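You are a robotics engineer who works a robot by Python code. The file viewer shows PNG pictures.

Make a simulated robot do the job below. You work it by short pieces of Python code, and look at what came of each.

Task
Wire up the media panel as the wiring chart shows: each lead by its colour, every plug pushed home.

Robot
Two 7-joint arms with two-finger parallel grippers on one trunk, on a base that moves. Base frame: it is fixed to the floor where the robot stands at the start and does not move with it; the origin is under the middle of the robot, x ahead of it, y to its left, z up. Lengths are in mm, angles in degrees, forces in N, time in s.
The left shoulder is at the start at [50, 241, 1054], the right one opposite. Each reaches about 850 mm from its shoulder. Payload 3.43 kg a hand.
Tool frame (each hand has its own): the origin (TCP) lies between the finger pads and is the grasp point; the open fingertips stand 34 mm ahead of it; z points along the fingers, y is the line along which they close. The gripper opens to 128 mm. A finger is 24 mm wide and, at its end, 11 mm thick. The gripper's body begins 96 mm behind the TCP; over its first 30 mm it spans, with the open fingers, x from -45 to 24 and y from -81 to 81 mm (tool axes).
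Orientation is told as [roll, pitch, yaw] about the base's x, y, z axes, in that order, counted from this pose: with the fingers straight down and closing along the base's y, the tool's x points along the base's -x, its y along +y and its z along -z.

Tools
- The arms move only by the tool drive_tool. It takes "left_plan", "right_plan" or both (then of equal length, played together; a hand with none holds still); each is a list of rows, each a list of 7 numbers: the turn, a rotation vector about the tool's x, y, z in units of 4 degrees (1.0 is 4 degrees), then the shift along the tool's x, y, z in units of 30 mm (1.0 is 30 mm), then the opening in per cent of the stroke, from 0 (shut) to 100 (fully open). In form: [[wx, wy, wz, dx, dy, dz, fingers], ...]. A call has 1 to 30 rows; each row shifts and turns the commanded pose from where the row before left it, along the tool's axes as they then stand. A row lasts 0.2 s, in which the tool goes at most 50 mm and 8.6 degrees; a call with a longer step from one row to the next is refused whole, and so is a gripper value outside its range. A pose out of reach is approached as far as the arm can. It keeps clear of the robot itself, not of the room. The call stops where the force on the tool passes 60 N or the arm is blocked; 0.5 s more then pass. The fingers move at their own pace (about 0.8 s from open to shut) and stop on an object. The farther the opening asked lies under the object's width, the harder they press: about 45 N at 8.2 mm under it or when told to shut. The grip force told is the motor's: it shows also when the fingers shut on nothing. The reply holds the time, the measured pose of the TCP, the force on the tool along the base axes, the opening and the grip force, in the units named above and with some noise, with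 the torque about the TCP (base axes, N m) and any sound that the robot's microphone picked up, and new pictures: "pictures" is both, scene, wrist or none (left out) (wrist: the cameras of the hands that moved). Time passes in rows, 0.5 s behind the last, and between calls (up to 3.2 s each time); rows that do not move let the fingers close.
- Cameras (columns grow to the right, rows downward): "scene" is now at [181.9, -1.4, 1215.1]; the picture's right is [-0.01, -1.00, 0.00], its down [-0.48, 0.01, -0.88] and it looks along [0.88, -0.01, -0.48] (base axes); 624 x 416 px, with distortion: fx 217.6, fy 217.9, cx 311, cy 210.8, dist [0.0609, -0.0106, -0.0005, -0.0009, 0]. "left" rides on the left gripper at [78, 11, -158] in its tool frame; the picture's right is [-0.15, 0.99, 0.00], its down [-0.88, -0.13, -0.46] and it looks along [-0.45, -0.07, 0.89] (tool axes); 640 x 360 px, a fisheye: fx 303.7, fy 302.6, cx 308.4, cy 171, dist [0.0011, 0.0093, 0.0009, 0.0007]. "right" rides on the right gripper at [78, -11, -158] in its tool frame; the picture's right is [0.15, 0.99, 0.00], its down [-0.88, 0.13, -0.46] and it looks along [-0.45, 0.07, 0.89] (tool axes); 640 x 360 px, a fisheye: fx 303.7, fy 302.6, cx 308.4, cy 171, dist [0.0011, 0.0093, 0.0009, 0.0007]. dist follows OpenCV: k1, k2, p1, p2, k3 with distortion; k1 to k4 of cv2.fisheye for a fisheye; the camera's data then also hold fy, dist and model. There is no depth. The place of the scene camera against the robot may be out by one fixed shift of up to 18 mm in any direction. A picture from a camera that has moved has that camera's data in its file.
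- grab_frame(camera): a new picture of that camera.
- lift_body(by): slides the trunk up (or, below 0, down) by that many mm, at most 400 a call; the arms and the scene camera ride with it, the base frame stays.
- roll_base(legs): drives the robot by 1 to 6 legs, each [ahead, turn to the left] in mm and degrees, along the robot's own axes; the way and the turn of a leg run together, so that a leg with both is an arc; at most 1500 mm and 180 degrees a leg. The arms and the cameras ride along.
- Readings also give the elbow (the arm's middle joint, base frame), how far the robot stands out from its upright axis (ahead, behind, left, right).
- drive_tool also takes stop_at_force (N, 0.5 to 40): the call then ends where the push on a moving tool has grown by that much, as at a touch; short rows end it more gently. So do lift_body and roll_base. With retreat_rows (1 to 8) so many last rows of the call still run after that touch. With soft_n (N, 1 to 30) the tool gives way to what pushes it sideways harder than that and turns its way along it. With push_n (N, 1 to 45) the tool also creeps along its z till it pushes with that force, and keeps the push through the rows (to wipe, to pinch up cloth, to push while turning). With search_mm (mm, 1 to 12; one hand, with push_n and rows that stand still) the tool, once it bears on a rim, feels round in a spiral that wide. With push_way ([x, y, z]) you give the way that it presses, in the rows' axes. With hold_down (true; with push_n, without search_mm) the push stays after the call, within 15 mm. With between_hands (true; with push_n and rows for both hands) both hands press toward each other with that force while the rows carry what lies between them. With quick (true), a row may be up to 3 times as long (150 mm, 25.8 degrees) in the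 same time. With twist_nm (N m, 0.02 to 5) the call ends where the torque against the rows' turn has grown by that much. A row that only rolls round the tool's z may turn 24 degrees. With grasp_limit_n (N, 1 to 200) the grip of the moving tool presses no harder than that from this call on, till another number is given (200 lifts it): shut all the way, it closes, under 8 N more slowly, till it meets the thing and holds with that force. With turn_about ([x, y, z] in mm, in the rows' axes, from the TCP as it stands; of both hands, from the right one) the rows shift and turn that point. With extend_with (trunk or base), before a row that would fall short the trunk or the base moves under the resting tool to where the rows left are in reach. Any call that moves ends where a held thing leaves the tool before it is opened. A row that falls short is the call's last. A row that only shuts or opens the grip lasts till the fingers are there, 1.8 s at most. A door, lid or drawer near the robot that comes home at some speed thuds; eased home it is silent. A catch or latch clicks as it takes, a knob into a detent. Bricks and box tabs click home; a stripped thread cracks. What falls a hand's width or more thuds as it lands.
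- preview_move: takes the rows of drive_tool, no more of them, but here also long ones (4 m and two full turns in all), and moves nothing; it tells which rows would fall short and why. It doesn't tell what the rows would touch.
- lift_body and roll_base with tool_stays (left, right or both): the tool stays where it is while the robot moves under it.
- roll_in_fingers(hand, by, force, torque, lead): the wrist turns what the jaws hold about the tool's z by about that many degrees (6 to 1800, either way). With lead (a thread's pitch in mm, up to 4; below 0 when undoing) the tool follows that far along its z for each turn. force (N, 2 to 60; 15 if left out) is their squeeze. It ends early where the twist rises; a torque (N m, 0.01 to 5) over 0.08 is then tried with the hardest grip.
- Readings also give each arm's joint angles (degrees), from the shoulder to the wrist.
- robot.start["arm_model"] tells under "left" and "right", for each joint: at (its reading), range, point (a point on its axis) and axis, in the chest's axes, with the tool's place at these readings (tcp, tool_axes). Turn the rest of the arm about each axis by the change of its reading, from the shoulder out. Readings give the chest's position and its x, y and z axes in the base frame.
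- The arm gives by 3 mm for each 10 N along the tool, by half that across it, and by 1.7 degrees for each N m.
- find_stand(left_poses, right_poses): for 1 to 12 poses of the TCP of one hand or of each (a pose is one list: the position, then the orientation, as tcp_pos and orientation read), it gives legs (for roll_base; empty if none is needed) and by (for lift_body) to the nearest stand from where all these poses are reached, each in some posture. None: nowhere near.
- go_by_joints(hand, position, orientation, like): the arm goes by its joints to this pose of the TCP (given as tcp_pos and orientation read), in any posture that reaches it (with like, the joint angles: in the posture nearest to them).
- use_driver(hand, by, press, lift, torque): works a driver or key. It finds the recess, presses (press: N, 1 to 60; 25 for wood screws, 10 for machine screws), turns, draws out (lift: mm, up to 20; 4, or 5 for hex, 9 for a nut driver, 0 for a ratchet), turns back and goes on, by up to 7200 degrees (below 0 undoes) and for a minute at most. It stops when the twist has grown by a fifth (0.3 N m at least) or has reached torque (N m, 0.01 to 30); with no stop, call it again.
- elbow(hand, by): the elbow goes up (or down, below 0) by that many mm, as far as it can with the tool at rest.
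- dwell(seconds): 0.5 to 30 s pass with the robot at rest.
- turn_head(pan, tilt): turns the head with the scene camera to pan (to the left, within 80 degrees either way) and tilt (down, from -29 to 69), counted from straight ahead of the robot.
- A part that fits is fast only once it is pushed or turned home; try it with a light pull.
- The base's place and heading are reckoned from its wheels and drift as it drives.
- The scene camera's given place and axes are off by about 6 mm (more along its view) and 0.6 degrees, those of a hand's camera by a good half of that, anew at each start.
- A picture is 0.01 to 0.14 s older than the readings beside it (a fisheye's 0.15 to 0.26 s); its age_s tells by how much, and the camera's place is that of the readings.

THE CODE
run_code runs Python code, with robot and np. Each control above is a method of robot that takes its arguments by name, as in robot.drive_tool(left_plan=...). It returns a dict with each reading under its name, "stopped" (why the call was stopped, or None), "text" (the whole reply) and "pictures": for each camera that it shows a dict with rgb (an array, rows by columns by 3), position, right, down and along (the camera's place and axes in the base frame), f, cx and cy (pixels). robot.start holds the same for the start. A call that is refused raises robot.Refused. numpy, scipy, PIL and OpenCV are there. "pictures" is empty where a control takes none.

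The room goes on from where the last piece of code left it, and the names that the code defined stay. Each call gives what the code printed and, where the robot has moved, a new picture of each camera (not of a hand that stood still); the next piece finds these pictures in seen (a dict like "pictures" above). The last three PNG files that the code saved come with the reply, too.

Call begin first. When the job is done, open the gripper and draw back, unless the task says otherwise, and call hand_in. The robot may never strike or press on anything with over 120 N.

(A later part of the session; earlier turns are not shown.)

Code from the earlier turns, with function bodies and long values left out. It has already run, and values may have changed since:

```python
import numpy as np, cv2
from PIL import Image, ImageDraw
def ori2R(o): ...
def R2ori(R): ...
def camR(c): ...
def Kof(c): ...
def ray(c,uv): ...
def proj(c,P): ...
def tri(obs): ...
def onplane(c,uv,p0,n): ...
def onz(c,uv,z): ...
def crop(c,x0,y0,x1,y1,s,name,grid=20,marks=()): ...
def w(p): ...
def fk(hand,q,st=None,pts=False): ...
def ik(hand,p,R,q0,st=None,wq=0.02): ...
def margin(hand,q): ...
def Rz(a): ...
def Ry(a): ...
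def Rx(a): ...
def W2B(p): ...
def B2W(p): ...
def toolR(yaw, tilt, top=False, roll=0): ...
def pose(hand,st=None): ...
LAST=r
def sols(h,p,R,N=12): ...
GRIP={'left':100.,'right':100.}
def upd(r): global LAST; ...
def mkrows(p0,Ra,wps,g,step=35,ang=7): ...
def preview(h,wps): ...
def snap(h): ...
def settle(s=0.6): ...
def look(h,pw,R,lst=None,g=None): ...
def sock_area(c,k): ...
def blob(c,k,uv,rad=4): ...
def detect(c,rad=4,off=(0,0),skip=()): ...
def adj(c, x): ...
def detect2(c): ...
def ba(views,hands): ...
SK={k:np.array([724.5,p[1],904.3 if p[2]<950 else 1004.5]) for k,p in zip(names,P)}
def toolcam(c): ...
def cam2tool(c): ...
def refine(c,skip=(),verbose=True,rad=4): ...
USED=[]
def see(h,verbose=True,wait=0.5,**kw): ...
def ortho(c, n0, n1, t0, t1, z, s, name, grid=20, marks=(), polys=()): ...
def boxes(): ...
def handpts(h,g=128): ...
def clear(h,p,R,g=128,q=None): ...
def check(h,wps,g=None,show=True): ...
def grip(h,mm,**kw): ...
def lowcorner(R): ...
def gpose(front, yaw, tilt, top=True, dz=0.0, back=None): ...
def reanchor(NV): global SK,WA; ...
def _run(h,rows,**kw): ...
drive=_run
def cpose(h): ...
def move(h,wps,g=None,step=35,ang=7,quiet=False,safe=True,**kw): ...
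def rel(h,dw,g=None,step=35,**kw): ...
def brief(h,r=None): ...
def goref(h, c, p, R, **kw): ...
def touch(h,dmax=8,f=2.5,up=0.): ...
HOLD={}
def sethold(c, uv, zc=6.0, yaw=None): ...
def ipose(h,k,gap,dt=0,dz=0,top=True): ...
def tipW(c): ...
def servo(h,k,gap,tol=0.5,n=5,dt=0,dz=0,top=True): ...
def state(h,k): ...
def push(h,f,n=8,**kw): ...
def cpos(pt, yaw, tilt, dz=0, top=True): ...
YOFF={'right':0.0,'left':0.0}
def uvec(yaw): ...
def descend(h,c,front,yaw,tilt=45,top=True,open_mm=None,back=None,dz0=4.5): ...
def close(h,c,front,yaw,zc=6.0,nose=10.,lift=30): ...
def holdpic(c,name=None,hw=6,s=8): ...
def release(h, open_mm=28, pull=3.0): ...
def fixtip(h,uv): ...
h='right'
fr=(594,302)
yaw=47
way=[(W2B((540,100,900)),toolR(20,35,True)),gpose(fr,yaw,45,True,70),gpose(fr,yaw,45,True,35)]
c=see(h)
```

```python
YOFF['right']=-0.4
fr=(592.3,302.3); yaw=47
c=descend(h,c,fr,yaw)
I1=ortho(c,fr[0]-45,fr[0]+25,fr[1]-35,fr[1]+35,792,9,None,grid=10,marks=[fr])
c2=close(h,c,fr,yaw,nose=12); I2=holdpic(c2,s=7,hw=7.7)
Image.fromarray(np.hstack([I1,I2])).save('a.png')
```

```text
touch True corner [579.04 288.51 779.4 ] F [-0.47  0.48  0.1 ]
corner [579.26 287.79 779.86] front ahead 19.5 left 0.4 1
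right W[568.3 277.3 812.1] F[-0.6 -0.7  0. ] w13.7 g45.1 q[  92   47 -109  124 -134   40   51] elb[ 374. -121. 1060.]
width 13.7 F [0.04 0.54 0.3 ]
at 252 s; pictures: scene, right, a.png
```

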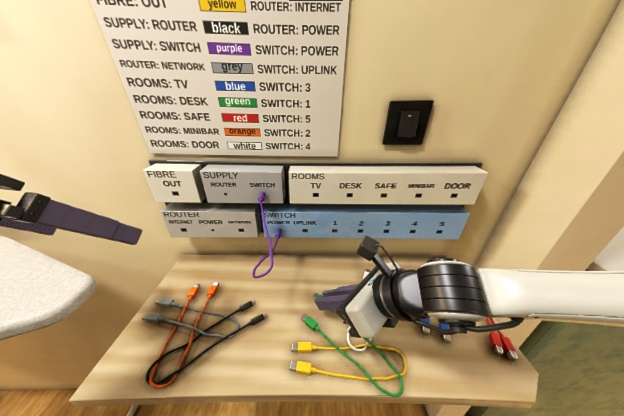

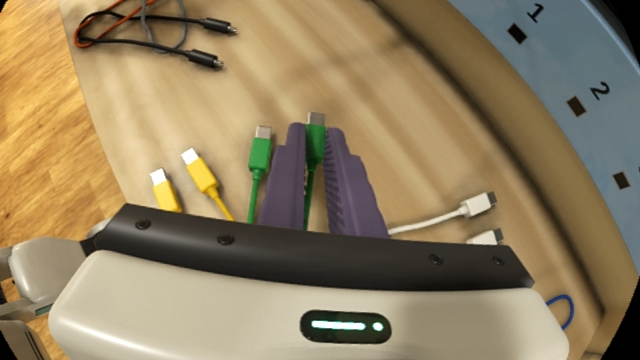

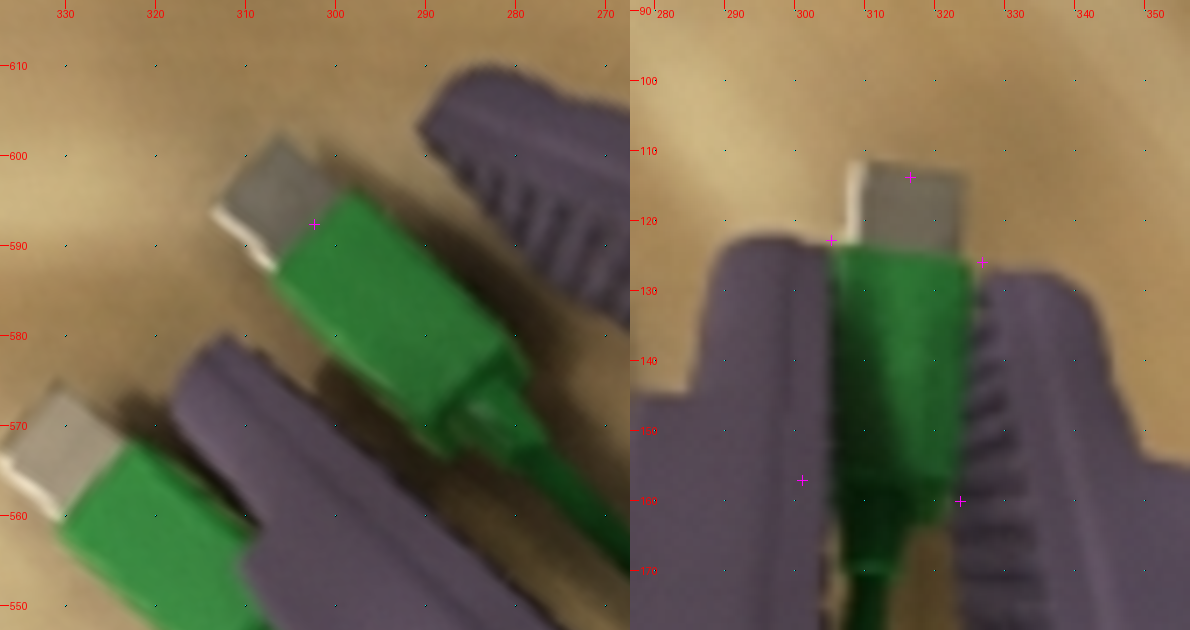

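```python
HOLD[h]['tip']=HOLD[h]['tip']-HOLD[h]['u']*1.0; HOLD[h]['nose']=11.
p,R=ipose(h,'s1',25)
way=[(W2B((580,270,900)),toolR(30,45,True)),(W2B((620,260,930)),toolR(0,45,True)),(p,R)]
check(h,way); move(h,way,step=12,ang=4)
cL=see('left'); crop(cL,400,20,640,220,4,'a.png')
```

```text
check [(38.4, ('panel', 'finger')), (59.0, ('shelf', 'finger')), (78.9, ('wall', 'finger')), (111.4, ('panel', 'cam'))] ikerr 0.0 margin 16 q [ 105.   27.  -99.  111. -124.   80.   89.]
right W[654.  258.9 931. ] F[0.4 0.7 0.3] w13.7 g45.0 q[ 105   27  -99  111 -124   80   89] elb[ 425.  -34. 1124.]
   err 0.4 mm 0.2 deg
pic 81 sockets ['uplink', 'network', 'rpower', 'internet'] res 0.50 x [ 0.23 -1.41  0.01  0.05 -0.21  0.02] tcpW [ 539.24  657.35 1041.85] read [ 538.82  657.72 1044.3 ]
at 256 s; pictures: scene, right, a.png
```

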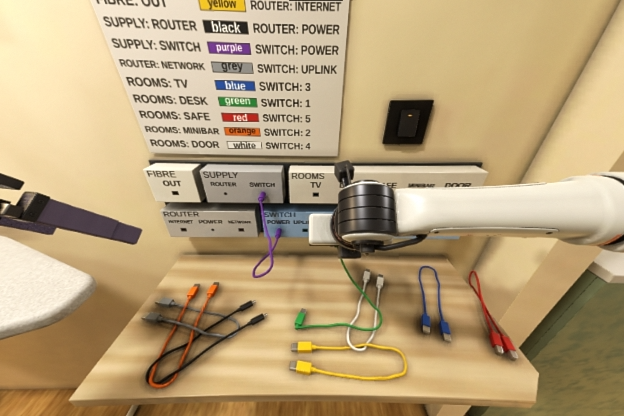

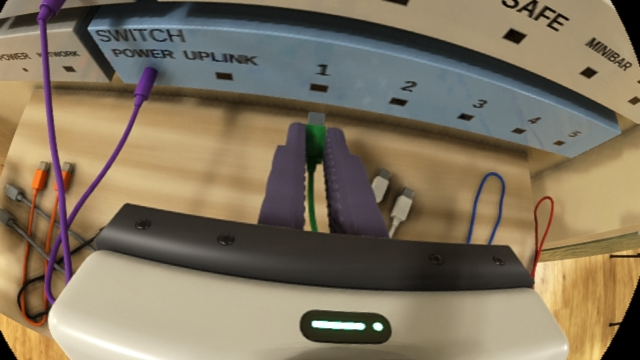

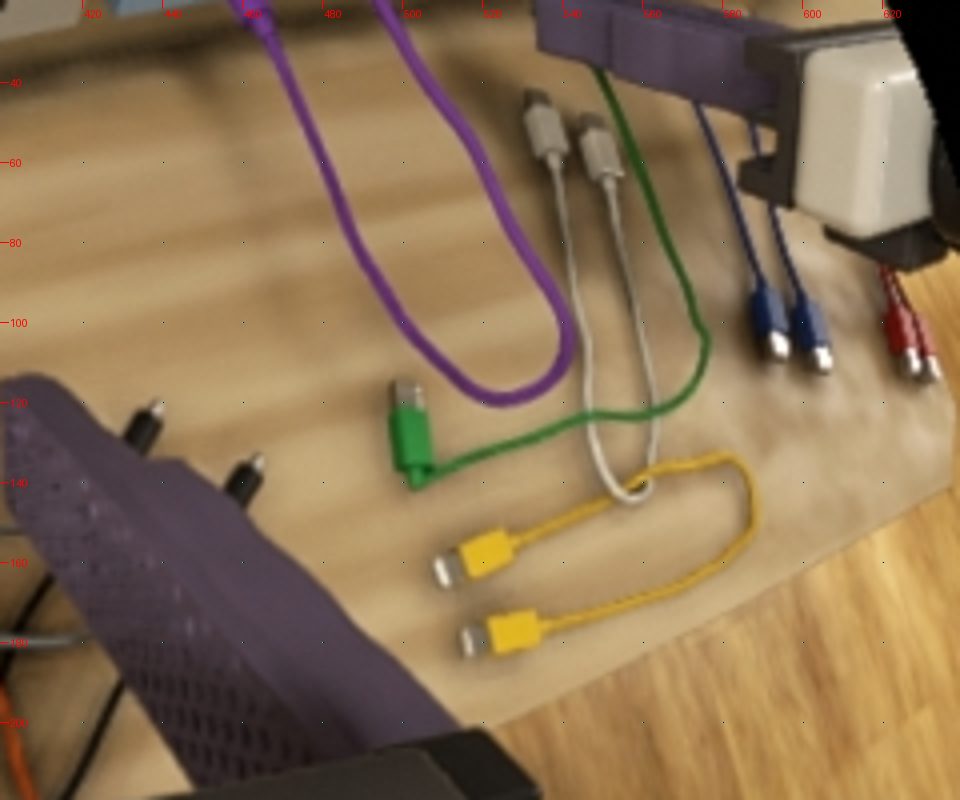

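```python
c=servo(h,'s1',4)
I1=holdpic(c,s=7,hw=7.2)
r=rel(h,(16,0,0),step=0.75,stop_at_force=6); brief(h)
c=state(h,'s1'); I2=holdpic(c,s=7,hw=7.2)
Image.fromarray(np.hstack([I1,I2])).save('a.png')
```

```text
servo 10 err [21.1   0.76 -0.59] yaw 0.1 pitch -0.0 roll -0.0
servo 10 err [-0.89  0.2  -0.99] yaw 0.1 pitch 0.1 roll 0.0
servo 10 err [ 0.05 -0.79  0.27] yaw 0.1 pitch 0.1 roll 0.0
servo 10 err [ 0.97 -0.69 -0.77] yaw 0.1 pitch 0.1 roll 0.0
servo 10 err [-0.05  0.35  0.35] yaw 0.1 pitch 0.1 roll 0.0
right W[679.9 259.  931.9] F[ 0.9 -0.2  2. ] w13.7 g45.1 q[ 104   26  -98  106 -124   78   85] elb[ 432.  -29. 1121.] | stopped in row 10 (right hand): the force on the tool changed by as much as was asked; the commanded pose now lies on the row's line, as far along as the tool got
nose - socket [0.37 0.28 1.38] 10 F [ 1.03 -0.62  3.2 ]
at 264 s; pictures: scene, right, a.png
```

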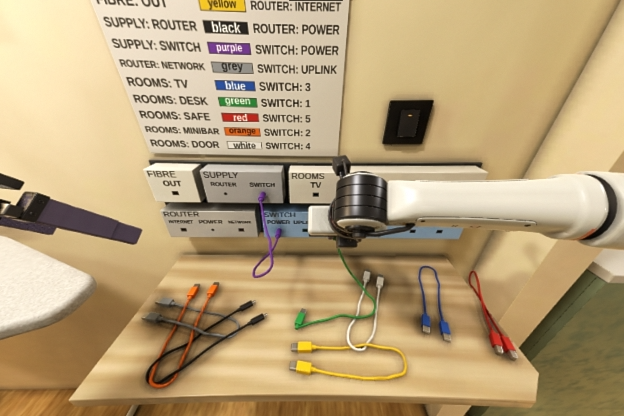

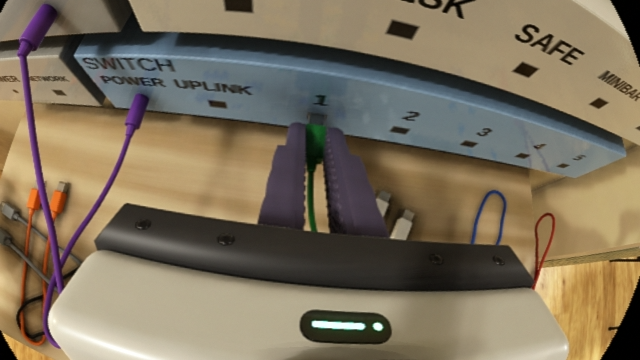

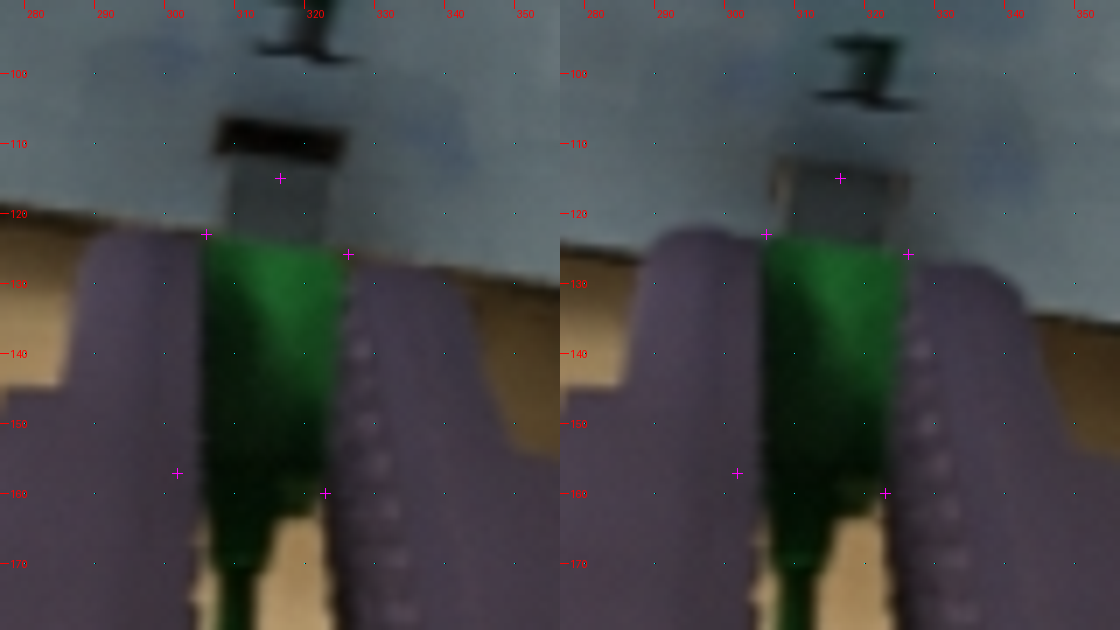

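```python
r=push(h,15,search_mm=3)
c=state(h,'s1'); holdpic(c,'a.png',s=7,hw=7.2)
```

```text
right W[685.7 259.  932.9] F[-9.3  0.8 -2.6] w13.7 g45.1 q[ 102   28  -95  103 -121   76   80] elb[ 428.  -34. 1112.] | the right tool went since the first touch: [3.1, -3.1, 1.5]
nose - socket [7.12 0.07 1.27] 10 F [-7.33  0.32 -3.2 ]
at 282 s; pictures: scene, right, a.png
```

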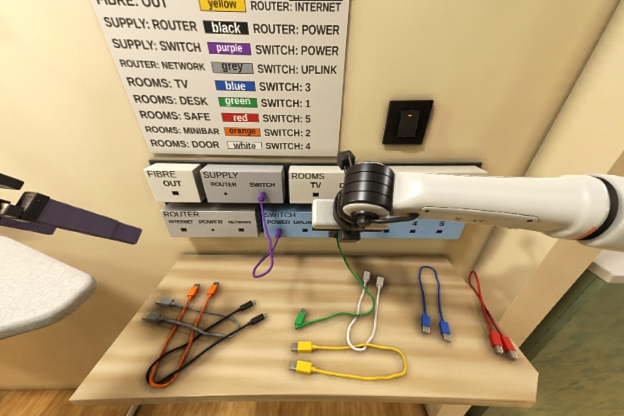

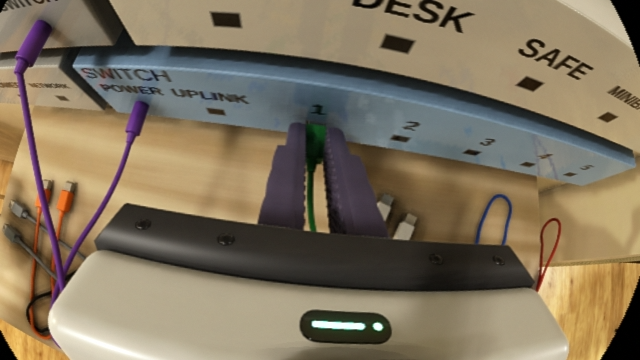

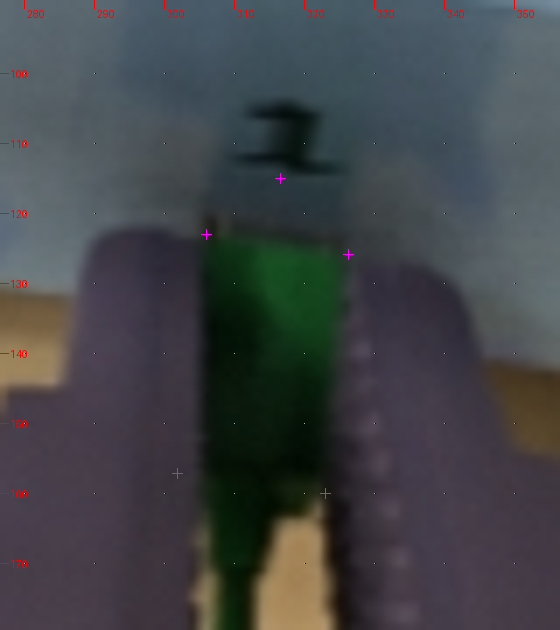

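```python
r=push(h,18,n=10)
c=state(h,'s1'); holdpic(c,'a.png',s=7,hw=7.2)
```

```text
right W[689.4 257.9 932.7] F[-16.9  -1.3  -1.6] w13.7 g44.9 q[ 102   26  -96  101 -121   76   79] elb[ 429.  -28. 1114.] | heard: snap
nose - socket [10.38  0.4   0.95] 10 F [-16.87  -0.69  -1.9 ]
at 285 s; pictures: scene, right, a.png
```

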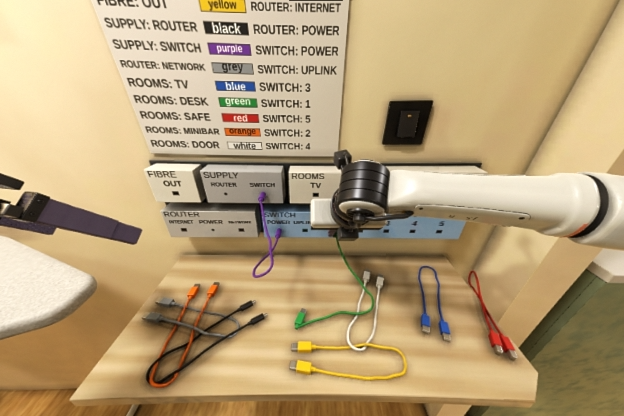

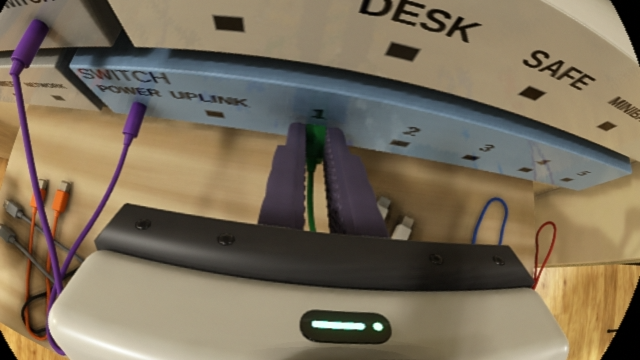

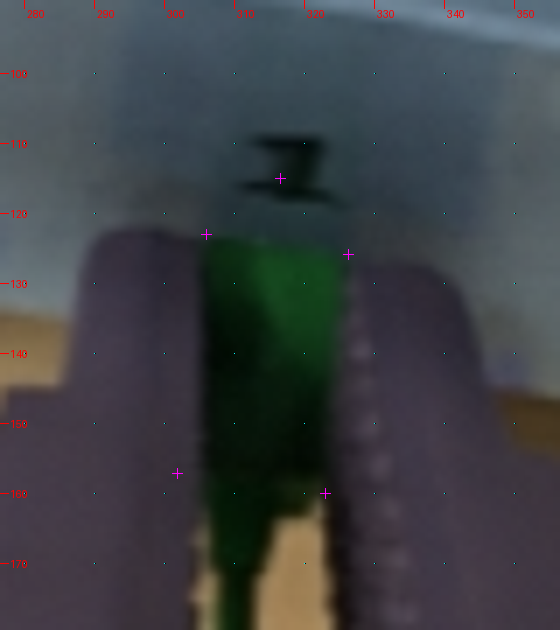

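```python
ZC=5.15
release(h,open_mm=30); USED.append('s1')
rel(h,(-15,0,25),step=8); rel(h,(-50,0,30))
move(h,[(W2B((540,300,940)),toolR(0,45,True))],quiet=True)
c=see(h); ortho(c,500,700,230,430,790.5,4,'a.png')
```

```text
pull [ 3.78  4.65 -7.2 ] moved [-0.67 -0.53 -0.5 ] []
right W[689.1 257.4 932.4] F[ 0.2 -0.   0.6] w29.5 g0.0 q[ 102   27  -96  103 -122   76   80] elb[ 429.  -34. 1113.]
pic 90 sockets ['s5', 's4', 's3', 's2', 'door'] res 0.09 x [-0.18 -0.41  0.36 -0.01 -0.08  0.01] tcpW [540.28 299.43 941.38] read [539.73 300.44 941.  ]
at 295 s; pictures: scene, right, a.png
```

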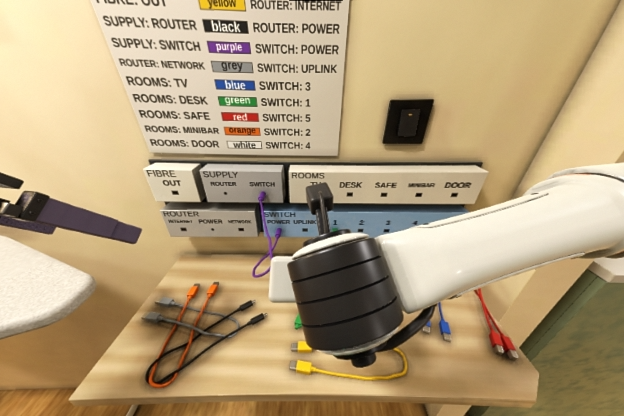

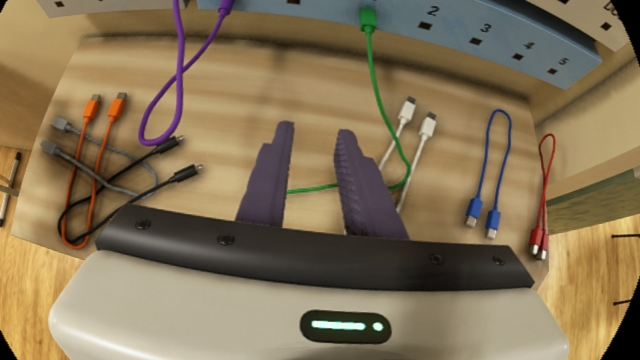

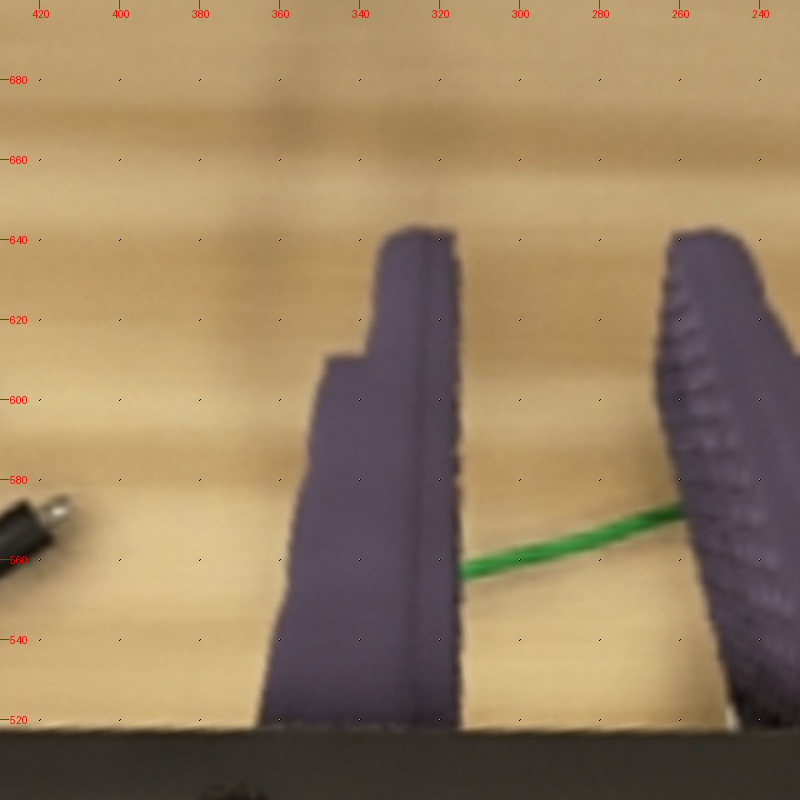

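```python
def rough(c,uv_tip,uv_rear,z=786,nose=11):
    a=B2W(onz(c,uv_tip,z)); b=B2W(onz(c,uv_rear,z)); u=(a-b)/np.linalg.norm(a-b)
    fr=(a-nose*u)[:2]; yaw=float(np.degrees(np.arctan2(u[1],u[0]))); print('front',fr,'yaw %.1f len %.1f'%(yaw,np.linalg.norm(a-b))); return fr,yaw
def hover(h,fr,yaw,tilt=45,pre=(),g=28,dz=35,z=790.5,name='a.png',top=True):
    way=list(pre)+[gpose(fr,yaw,tilt,top,dz)]
    check(h,way,g=g/1.28); move(h,way,g=g/1.28,step=20,quiet=True)
    c=see(h); m=np.array(fr)-10*uvec(yaw)[:2]
    ortho(c,m[0]-35,m[0]+35,m[1]-35,m[1]+35,z,9,name,grid=10,marks=[fr]); return c
cL=see('left',verbose=False)
fr,yaw=rough(cL,(500.5,115),(503,138))
c=hover(h,fr,yaw)
```

```text
front [577.65 336.63] yaw -21.5 len 40.9
check [(35.0, ('shelf', 'finger')), (103.6, ('shelf', 'body')), (144.2, ('panel', 'finger')), (150.9, ('shelf', 'wrist'))] ikerr 0.0 margin 9 q [  95.   -3. -102.  105. -123.  106.  128.]
pic 92 sockets [] res 0.00 x [0. 0. 0. 0. 0. 0.] tcpW [546.54 349.72 848.21] read [546.86 350.79 848.1 ]
at 297 s; pictures: scene, right, a.png
```

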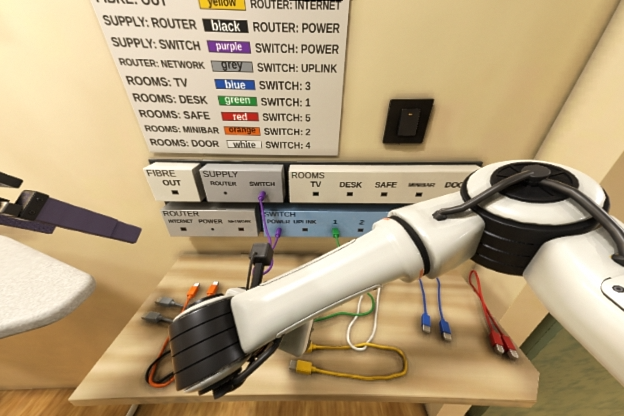

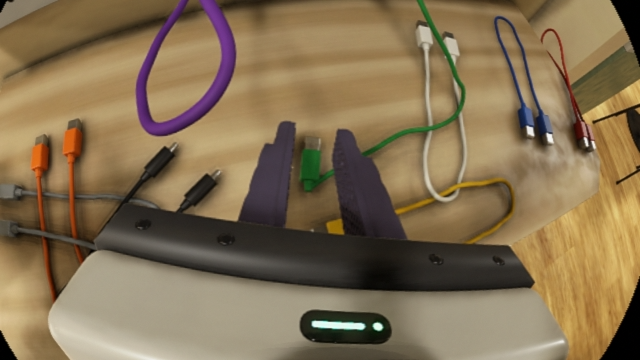

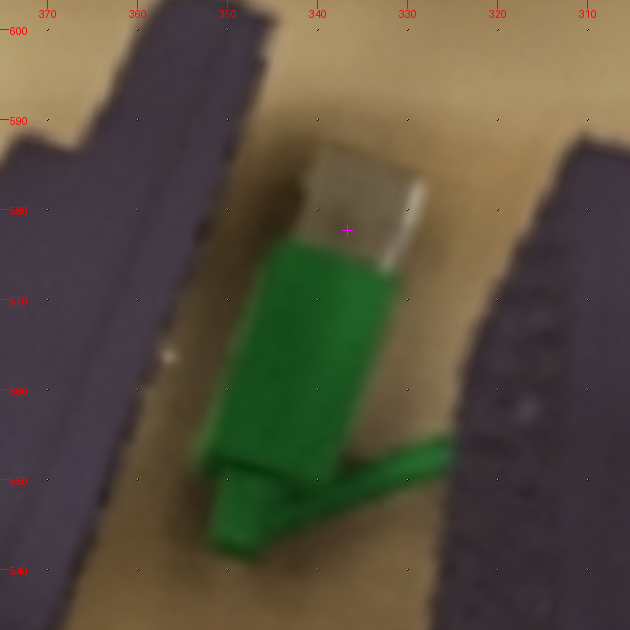

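```python
fr=(574.6,338); yaw=-18.5
c=descend(h,c,fr,yaw,open_mm=21,back=6)
I1=ortho(c,fr[0]-45,fr[0]+25,fr[1]-35,fr[1]+35,790.5,9,None,grid=10,marks=[fr])
rel(h,(0,0,0.8)); rel(h,-13.5*uvec(yaw),step=2,stop_at_force=5); brief(h)
c=see(h,verbose=False); print(B2W(c['tcp2']+lowcorner(c['R2'])))
I2=ortho(c,fr[0]-45,fr[0]+25,fr[1]-35,fr[1]+35,790.5,9,None,grid=10,marks=[fr])
Image.fromarray(np.hstack([I1,I2])).save('a.png')
```

```text
touch True corner [568.45 340.57 780.26] F [0.41 0.02 1.7 ]
corner [568.29 340.28 780.74] front ahead 6.7 left -0.2 0
right W[542.9 350.1 813.4] F[-0.2 -0.1  0.6] w20.8 g0.0 q[  99   -5 -110  106 -122   98  133] elb[ 451.  135. 1095.]
[556.28 344.21 781.05]
at 305 s; pictures: scene, right, a.png
```

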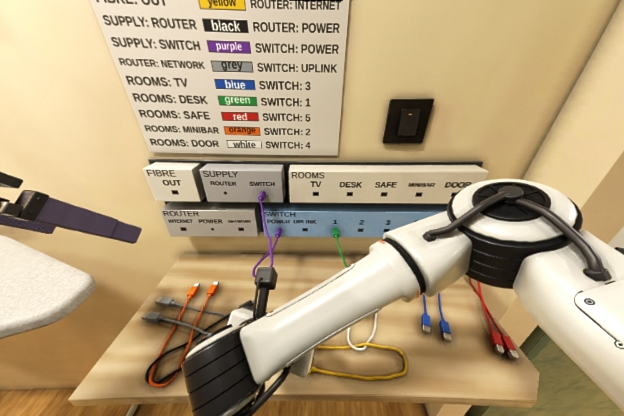

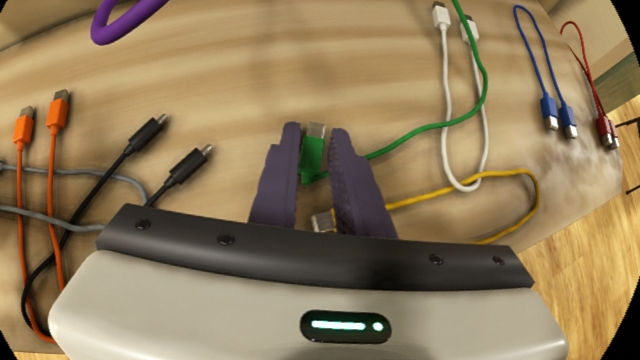

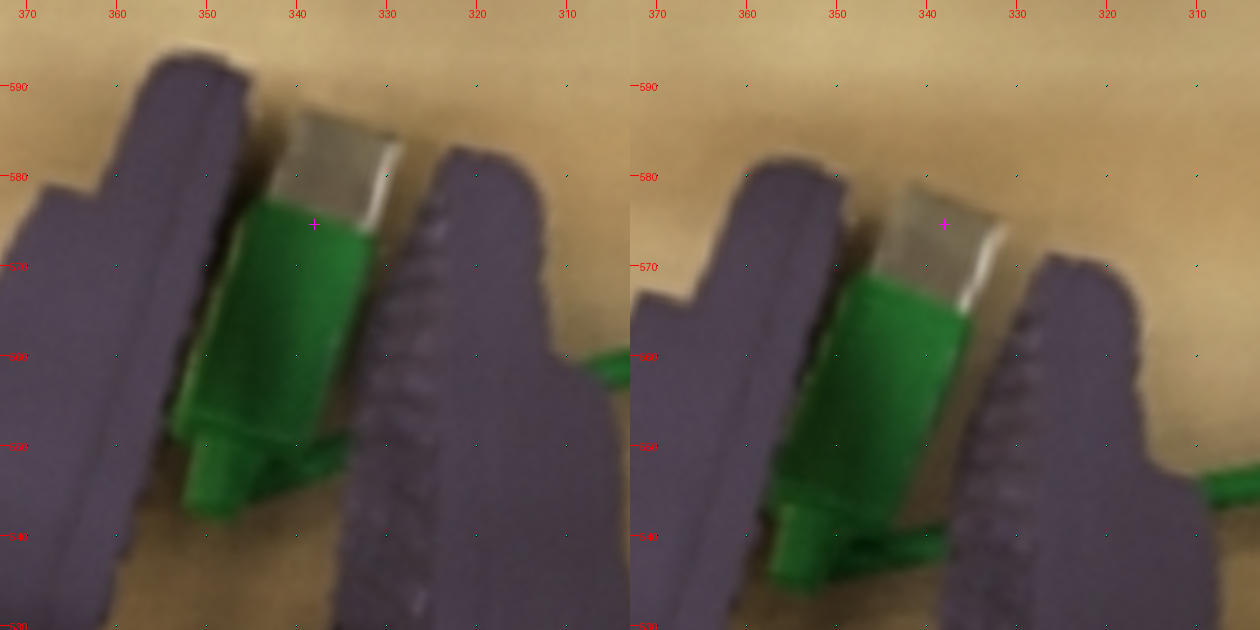

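```python
def setdown(h,pt,yaw,tilt=45,top=True,open_mm=28,hop=14,via=(),up=35):
    move(h,list(via)+[cpos(pt,yaw,tilt,hop,top)],step=12,ang=5,quiet=True)
    move(h,[cpos(pt,yaw,tilt,5,top)],step=5,quiet=True)
    touch(h,dmax=10); grip(h,open_mm); rel(h,(0,0,up),step=10)
grip(h,0); brief(h)
rel(h,(0,0,14),step=7)
setdown(h,(570,335),45)
c=see(h); ortho(c,540,610,305,375,790.5,9,'a.png',grid=10)
```

```text
right W[543.1 349.9 813.7] F[ 0.9 -0.3  1.8] w14.0 g44.5 q[  99   -5 -110  106 -122   97  133] elb[ 451.  135. 1095.]
touch True corner [568.69 334.67 781.35] F [-1.15 -0.68  0.4 ]
pic 96 sockets ['s2'] res 0.03 x [-0.51  0.28  0.83 -0.02 -0.07  0.01] tcpW [558.61 322.76 849.05] read [557.57 324.39 849.5 ]
at 315 s; pictures: scene, right, a.png
```

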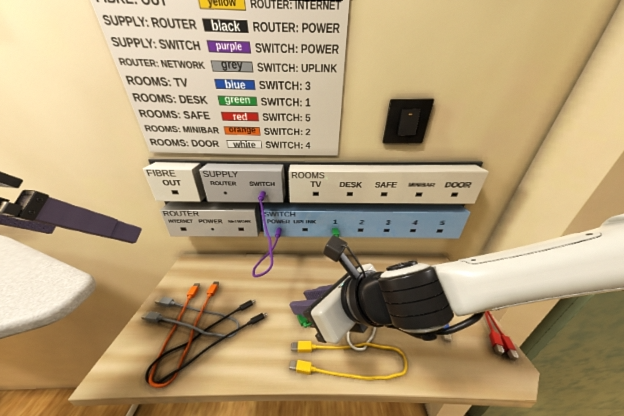

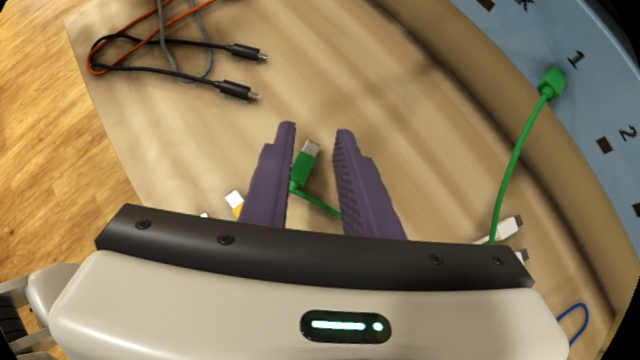

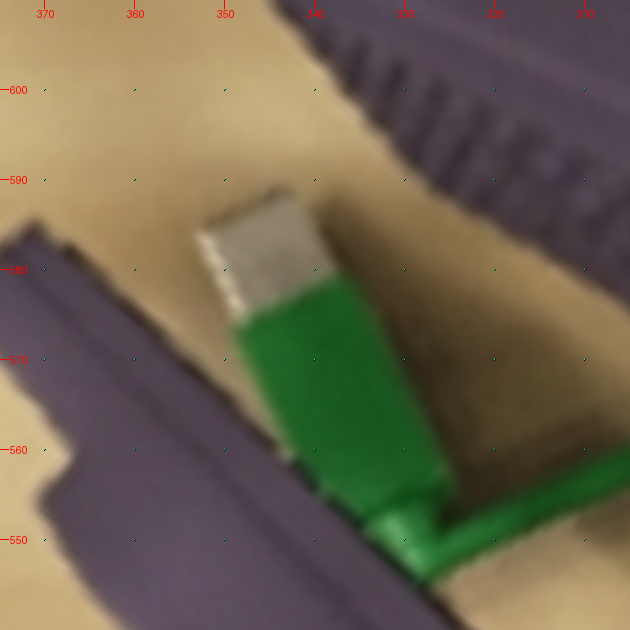

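```python
def pick(h,c,fr,yaw,tilt=45,flat=True,top=True,lift=30,**kw):
    c=descend(h,c,fr,yaw,tilt,top,**kw)
    m=np.array(fr)-10*uvec(yaw)[:2]
    I1=ortho(c,m[0]-32,m[0]+32,m[1]-32,m[1]+32,790.3 if flat else 786,7.5,None,grid=10,marks=[fr])
    c2=close(h,c,fr,yaw,zc=ZC if flat else 5.8,nose=11 if flat else 10,lift=lift)
    I2=holdpic(c2,s=6,hw=7.2 if flat else 6).crop((0,0,480,480))
    Image.fromarray(np.hstack([I1,I2])).save('a.png'); return c2
c2=pick(h,c,(576.7,342.3),27)
```

```text
touch True corner [558.43 333.75 779.32] F [-0.17 -0.47  1.3 ]
corner [560.35 333.04 779.43] front ahead 18.8 left 0.8 1
right W[545.7 326.6 812.9] F[ 0.7  0.1 -0.3] w13.9 g44.9 q[  99   25 -116  128 -146   64   96] elb[ 434.  -24. 1095.]
width 13.5 F [-0.34  0.42  1.  ]
at 322 s; pictures: scene, right, a.png
```

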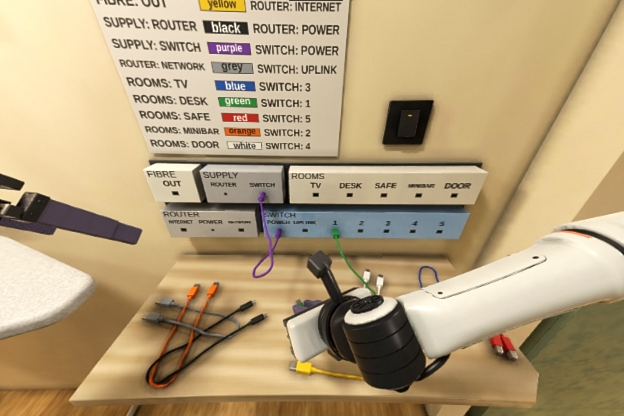

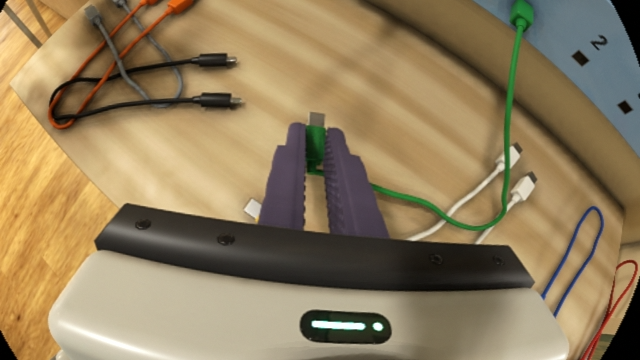

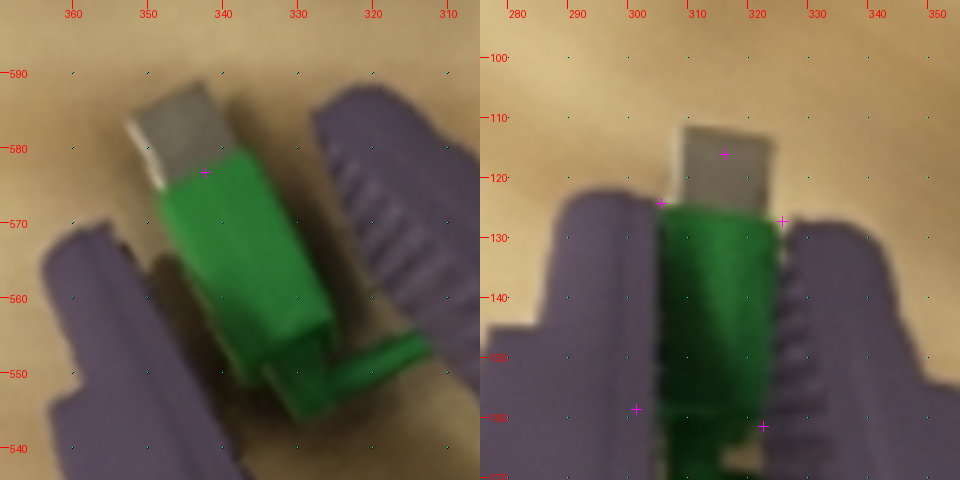

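```python
lib9=r'''
def densehand(h,g):
    sy=1 if h=='left' else -1; P=[]
    for s in (-1,1):
        for z in np.arange(34,-97,-13):
            th=11 if z>15 else 19
            for x in (-12,12):
                for y in (g/2,g/2+th): P.append((x,s*y,z,0))
    for x in (-45,-10,24):
        for y in np.linspace(-81,81,9):
            for z in (-96,-126,-150): P.append((x,y,z,0))
    P+=[(0,0,-181,45),(0,0,-236,55),(80,sy*12,-170,30),(85,sy*12,-215,25),(50,0,-180,20)]
    return np.array(P,float)
def handgap(pl,Rl,gl,pr,Rr,gr):
    A=densehand('left',gl); B=densehand('right',gr)
    a=pl+A[:,:3]@Rl.T; b=pr+B[:,:3]@Rr.T
    return (np.linalg.norm(a[:,None]-b[None],axis=2)-A[:,3][:,None]-B[:,3][None]).min()
def other(h): return 'left' if h=='right' else 'right'
def insp_poses(h,at,yaw=0,rho=35,dist=72):
    s=1 if h=='right' else -1; H=HOLD[h]; tilt=np.degrees(np.arcsin(H['u'][2]))
    R=toolR(yaw,tilt,True,roll=s*rho); f=H['tip']-H['u']*H['nose']; P=W2B(at)
    Ro=toolR(yaw-s*90,90-rho+17,True); sy=12 if h=='right' else -15
    return (P-R@f,R),(P-Ro@np.array([12,sy*0.5,dist]),Ro)
def sideview(h,co,ch,name,hw=7.2,s=14,th=5.15):
    # the holder's mid-plane drawn with the plug's modelled axis to the right, from the observer's picture
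    H=HOLD[h]; f=H['tip']-H['u']*H['nose']; R=ch['R2']; p=ch['tcp2']
    sg=np.sign((co['position']-p)@R[:,1])
    a=np.arange(-35*s,20*s)/s; b=np.arange(22*s,-16*s,-1)/s; A,B=np.meshgrid(a,b)
    Pt=f+A[...,None]*H['u']+B[...,None]*H['up']+np.array([0,sg*hw,0])
    uv=proj(co,p+Pt.reshape(-1,3)@R.T).reshape(A.shape+(2,)).astype(np.float32)
    im=cv2.remap(co['rgb'],uv[...,0],uv[...,1],cv2.INTER_CUBIC)
    I=Image.fromarray(im); d=ImageDraw.Draw(I); xy=lambda a_,b_:((a_+35)*s,(22-b_)*s)
    for a_ in range(-30,20,5):
        d.text((xy(a_,0)[0]-5,2),str(a_),fill=(255,0,0))
        for b_ in range(-15,22,5): d.point(xy(a_,b_),fill=(0,255,255)); d.point((xy(a_,b_)[0]+1,xy(a_,b_)[1]),fill=(0,0,0))
    for b_ in range(-15,22,5): d.text((2,xy(0,b_)[1]-5),str(b_),fill=(255,0,0))
    def onside(q):
        Q=onplane(co,proj(co,p+R@q),p+R@(f+np.array([0,sg*hw,0])),R[:,1]); w=R.T@(Q-p)-f
        return xy(w@H['u'],w@H['up'])
    nh,nw=(4,5.8) if hw>6.5 else (2.6,0); bw=hw if hw>6.5 else 0
    for q in [f+H['u']*a_+H['up']*b_+[0,sg*y_,0] for a_,b_,y_ in ((0,th,bw),(0,-th,bw),(-26,-th,bw),(H['nose'],nh,nw),(H['nose'],-nh,nw))]:
        X,Y=onside(q); d.line([X-5,Y,X+5,Y],fill=(255,0,255)); d.line([X,Y-5,X,Y+5],fill=(255,0,255))
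    g=LAST[h+'_gripper_width']/2
    for q in [(x,sg*(g+y),34) for x in (-12,12) for y in (0,9)]:
        X,Y=onside(np.array(q,float)); d.ellipse([X-3,Y-3,X+3,Y+3],outline=(255,255,0))
    if name: I.save(name)
    return I
'''
open('lib9.py','w').write(lib9); exec(lib9)
(pr,Rr),(pl,Rl)=insp_poses('right',(610,300,1075))
print(handgap(pl,Rl,128,pr,Rr,14),B2W(pr),B2W(pl))
wr=[(W2B((520,300,930)),toolR(10,45,True)),(W2B((530,290,1060)),toolR(0,45,True)),(pr,Rr)]
wl=[(W2B((560,560,1140)),toolR(-60,60,True)),(pl,Rl)]
check('right',wr); check('left',wl)
```

```text
33.9138226138282 [ 575.82  283.93 1097.26] [ 616.    372.18 1085.84]
check [(73.1, ('shelf', 'finger')), (117.0, ('panel', 'finger')), (141.9, ('shelf', 'body')), (156.7, ('wall', 'finger'))] ikerr 0.0 margin 10 q [ 116.   42.  -81.  122. -104.   70.  104.]
check [(28.6, ('panel', 'body')), (31.9, ('panel', 'finger')), (65.0, ('wall', 'finger')), (68.0, ('wall', 'body'))] ikerr 0.0 margin 21 q [ 80.  39. -55.  85. -49.  66. -48.]
at 322 s; pictures: none, as the robot has not moved
```

```python
(pr,Rr),(pl,Rl)=insp_poses('right',(595,300,1075))
wr[-1]=(pr,Rr); wl[-1]=(pl,Rl)
move('right',wr,step=20,ang=5); move('left',wl,step=25)
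cR=see('right'); cL=see('left')
sideview('right',cL,cR,'a.png')
```

```text
right W[ 560.2  281.2 1096.5] F[ 1.3  0.1 -0.2] w13.5 g45.1 q[ 116   43  -79  125 -104   71  106] elb[ 364. -106. 1165.]
   err 2.9 mm 0.4 deg
left W[ 602.5  368.1 1089.6] F[ 0.1 -0.5 -0.2] w128.4 g0.0 q[ 80  40 -56  88 -49  64 -46] elb[ 393.  761. 1026.]
   err 5.8 mm 0.2 deg
pic 100 sockets ['s5', 's4', 's3', 's2', 'uplink', 'rpower', 'internet', 'safe', 'desk', 'tv', 'srouter', 'minibar'] res 0.26 x [ 1.98  0.32 -0.12 -0.12  0.02 -0.04] tcpW [ 561.01  280.27 1096.9 ] read [ 562.24  281.2  1096.8 ]
pic 101 sockets ['s5', 's4', 's3', 's2', 'door', 'safe', 'minibar'] res 0.26 x [-0.41 -1.07 -0.44  0.1  -0.01 -0.  ] tcpW [ 603.81  368.14 1088.92] read [ 602.63  368.44 1089.6 ]
at 331 s; pictures: scene, right, left, a.png
```

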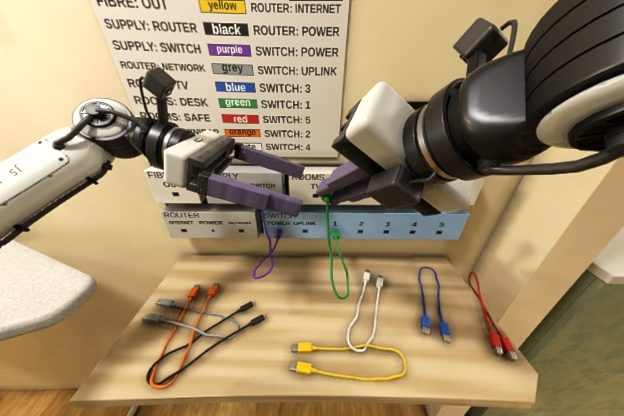

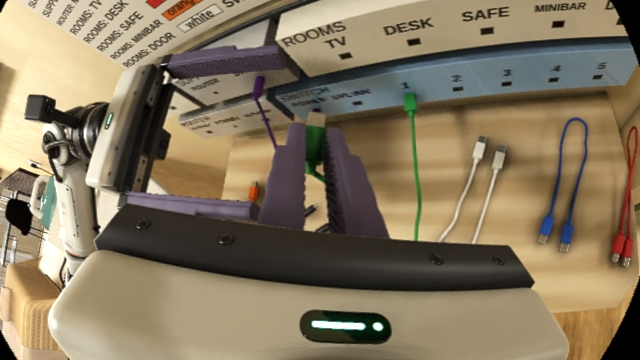

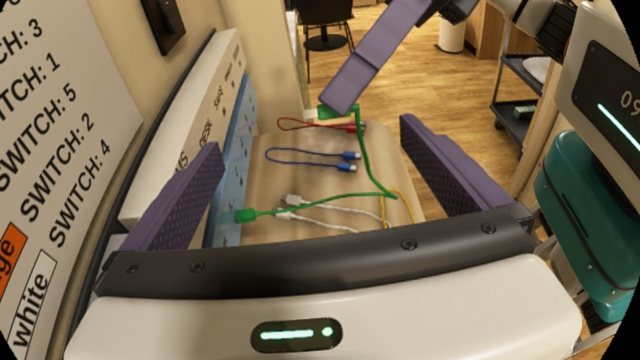

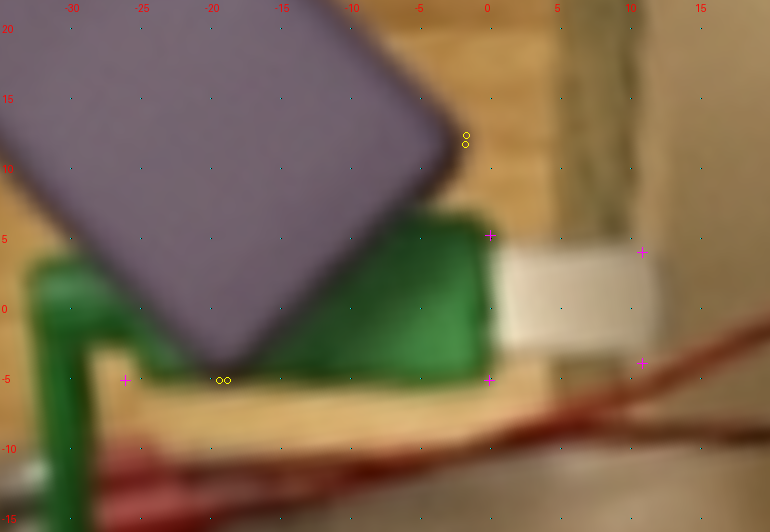

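```python
H=HOLD[h]; H['tip']=H['tip']+H['u']*1.0+H['up']*0.3; H['nose']=12.
move('left',[(W2B((560,560,1140)),toolR(-60,60,True)),(W2B((540,660,1060)),toolR(-10,40,True))],quiet=True)
def approach(h,k,pre=(),hw=7.2,dt=0.2,dz=0,gap0=25):
    p,R=ipose(h,k,gap0); way=list(pre)+[(p,R)]
    check(h,way); move(h,way,step=15,ang=5,quiet=True)
    c=servo(h,k,3.5,dt=dt,dz=dz); I1=holdpic(c,s=6,hw=hw)
    r=rel(h,(16,0,0),step=0.75,stop_at_force=6); brief(h)
    c=state(h,k); I2=holdpic(c,s=6,hw=hw)
    Image.fromarray(np.hstack([I1,I2])[:420]).save('a.png')
    return tipW(c)[0]-SK[k]
d=approach(h,'desk',pre=[(W2B((590,250,1060)),toolR(0,45,True))])
```

```text
check [(38.5, ('panel', 'finger')), (79.0, ('wall', 'finger')), (107.4, ('sw', 'finger')), (132.0, ('panel', 'body'))] ikerr 0.0 margin 22 q [ 117.   32.  -95.  108. -109.   81.   78.]
servo 12 err [21.88  1.8  -0.71] yaw -0.0 pitch 0.4 roll -0.1
servo 12 err [-1.21  0.05  1.96] yaw -0.0 pitch -0.1 roll -0.1
servo 12 err [ 0.51  0.21 -0.65] yaw -0.0 pitch -0.0 roll -0.1
servo 13 err [-0.45  0.06 -0.5 ] yaw -0.0 pitch -0.0 roll -0.1
servo 12 err [-0.49 -0.98 -0.41] yaw -0.0 pitch -0.1 roll -0.1
right W[ 684.1  232.1 1031.2] F[-1.1 -0.8 -1.8] w13.5 g45.3 q[ 116   29  -96  101 -109   79   74] elb[ 404.  -45. 1175.] | stopped in row 17 (right hand): the force on the tool changed by as much as was asked; the commanded pose now lies on the row's line, as far along as the tool got
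nose - socket [5.89 0.16 0.05] 11 F [ 0.28 -0.23 -2.1 ]
at 347 s; pictures: scene, right, left, a.png
```

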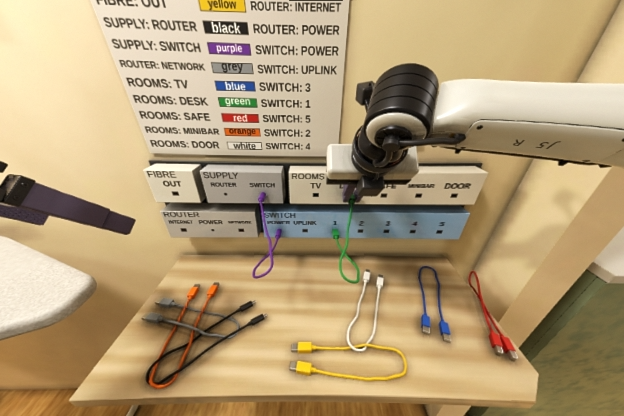

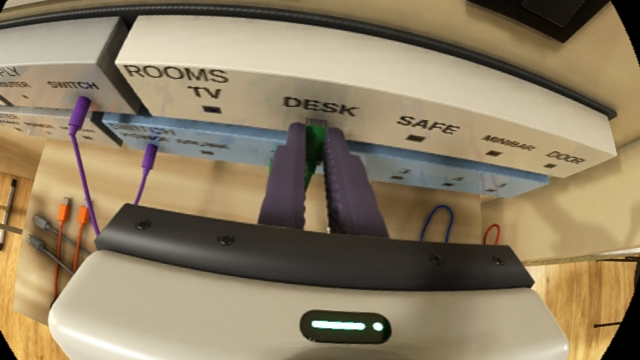

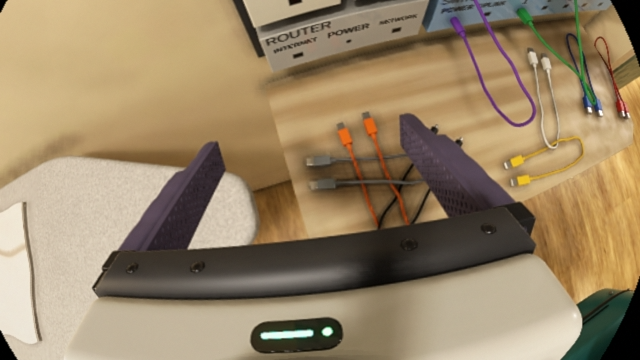

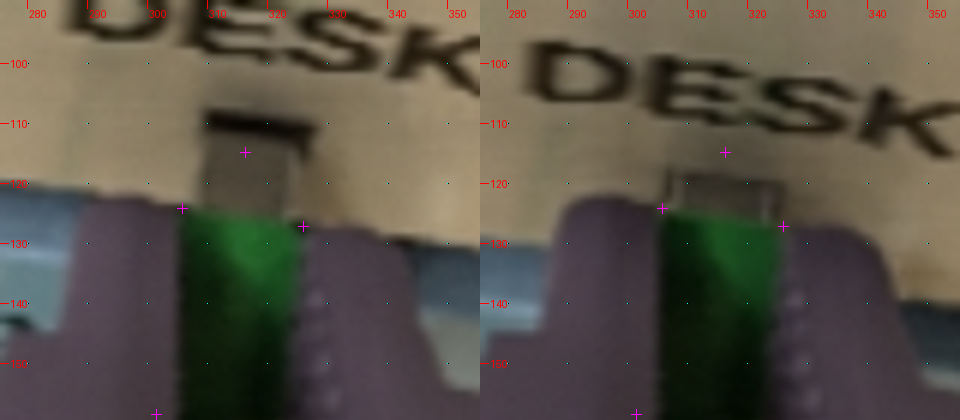

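```python
def release(h,open_mm=30,pull=3.0):
    p0,R=pose(h); way=R.T@W2B((-1,0,0))
    r=drive(h,[[0,0,0,0,0,0,GRIP[h]]]*5,push_n=pull,push_way=[float(x) for x in way])
    heard=[l for l in r['text'].split('\n') if 'heard' in l]
    F=B2W(settle(0.5)[h+'_contact_force']); d=B2W(pose(h)[0]-p0); print('pull',F,'moved',d,heard)
    if d[0]<-3 or F[0]<1.2: raise RuntimeError('check the hold')
    rel(h,(F[0]*0.6+0.7,0,0)); grip(h,open_mm); brief(h)
def finish(h,k,f=18):
    r=push(h,f,n=10); c=state(h,k); d=tipW(c)[0]-SK[k]
    if d[0]<HOLD[h]['nose']-1.8: raise RuntimeError('not deep enough')
    release(h); USED.append(k)
    rel(h,(-15,0,25),step=8); c=see(h,verbose=False)
    uv=proj(c,W2B(SK[k])); crop(c,uv[0]-45,uv[1]-30,uv[0]+45,uv[1]+50,5,'a.png',grid=0,marks=proj(c,[W2B(SK[k]+[-a,b*7.2,5.3]) for a in (0,25.5) for b in (-1,1)]))
    rel(h,(-35,0,40))
finish(h,'desk')
```

```text
right W[ 691.7  231.  1032.2] F[-17.7  -2.3  -2.6] w13.5 g45.2 q[ 115   28  -96   98 -108   79   72] elb[ 401.  -40. 1176.] | heard: snap
nose - socket [11.82  0.17 -0.17] 10 F [-18.74  -1.07  -3.3 ]
pull [ 4.13  1.19 -2.9 ] moved [-2.66 -0.21 -1.3 ] []
right W[ 690.1  232.1 1032.3] F[0.5 0.1 0.6] w29.6 g0.1 q[ 115   29  -96   99 -109   78   73] elb[ 405.  -44. 1175.]
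at 355 s; pictures: scene, right, a.png
```

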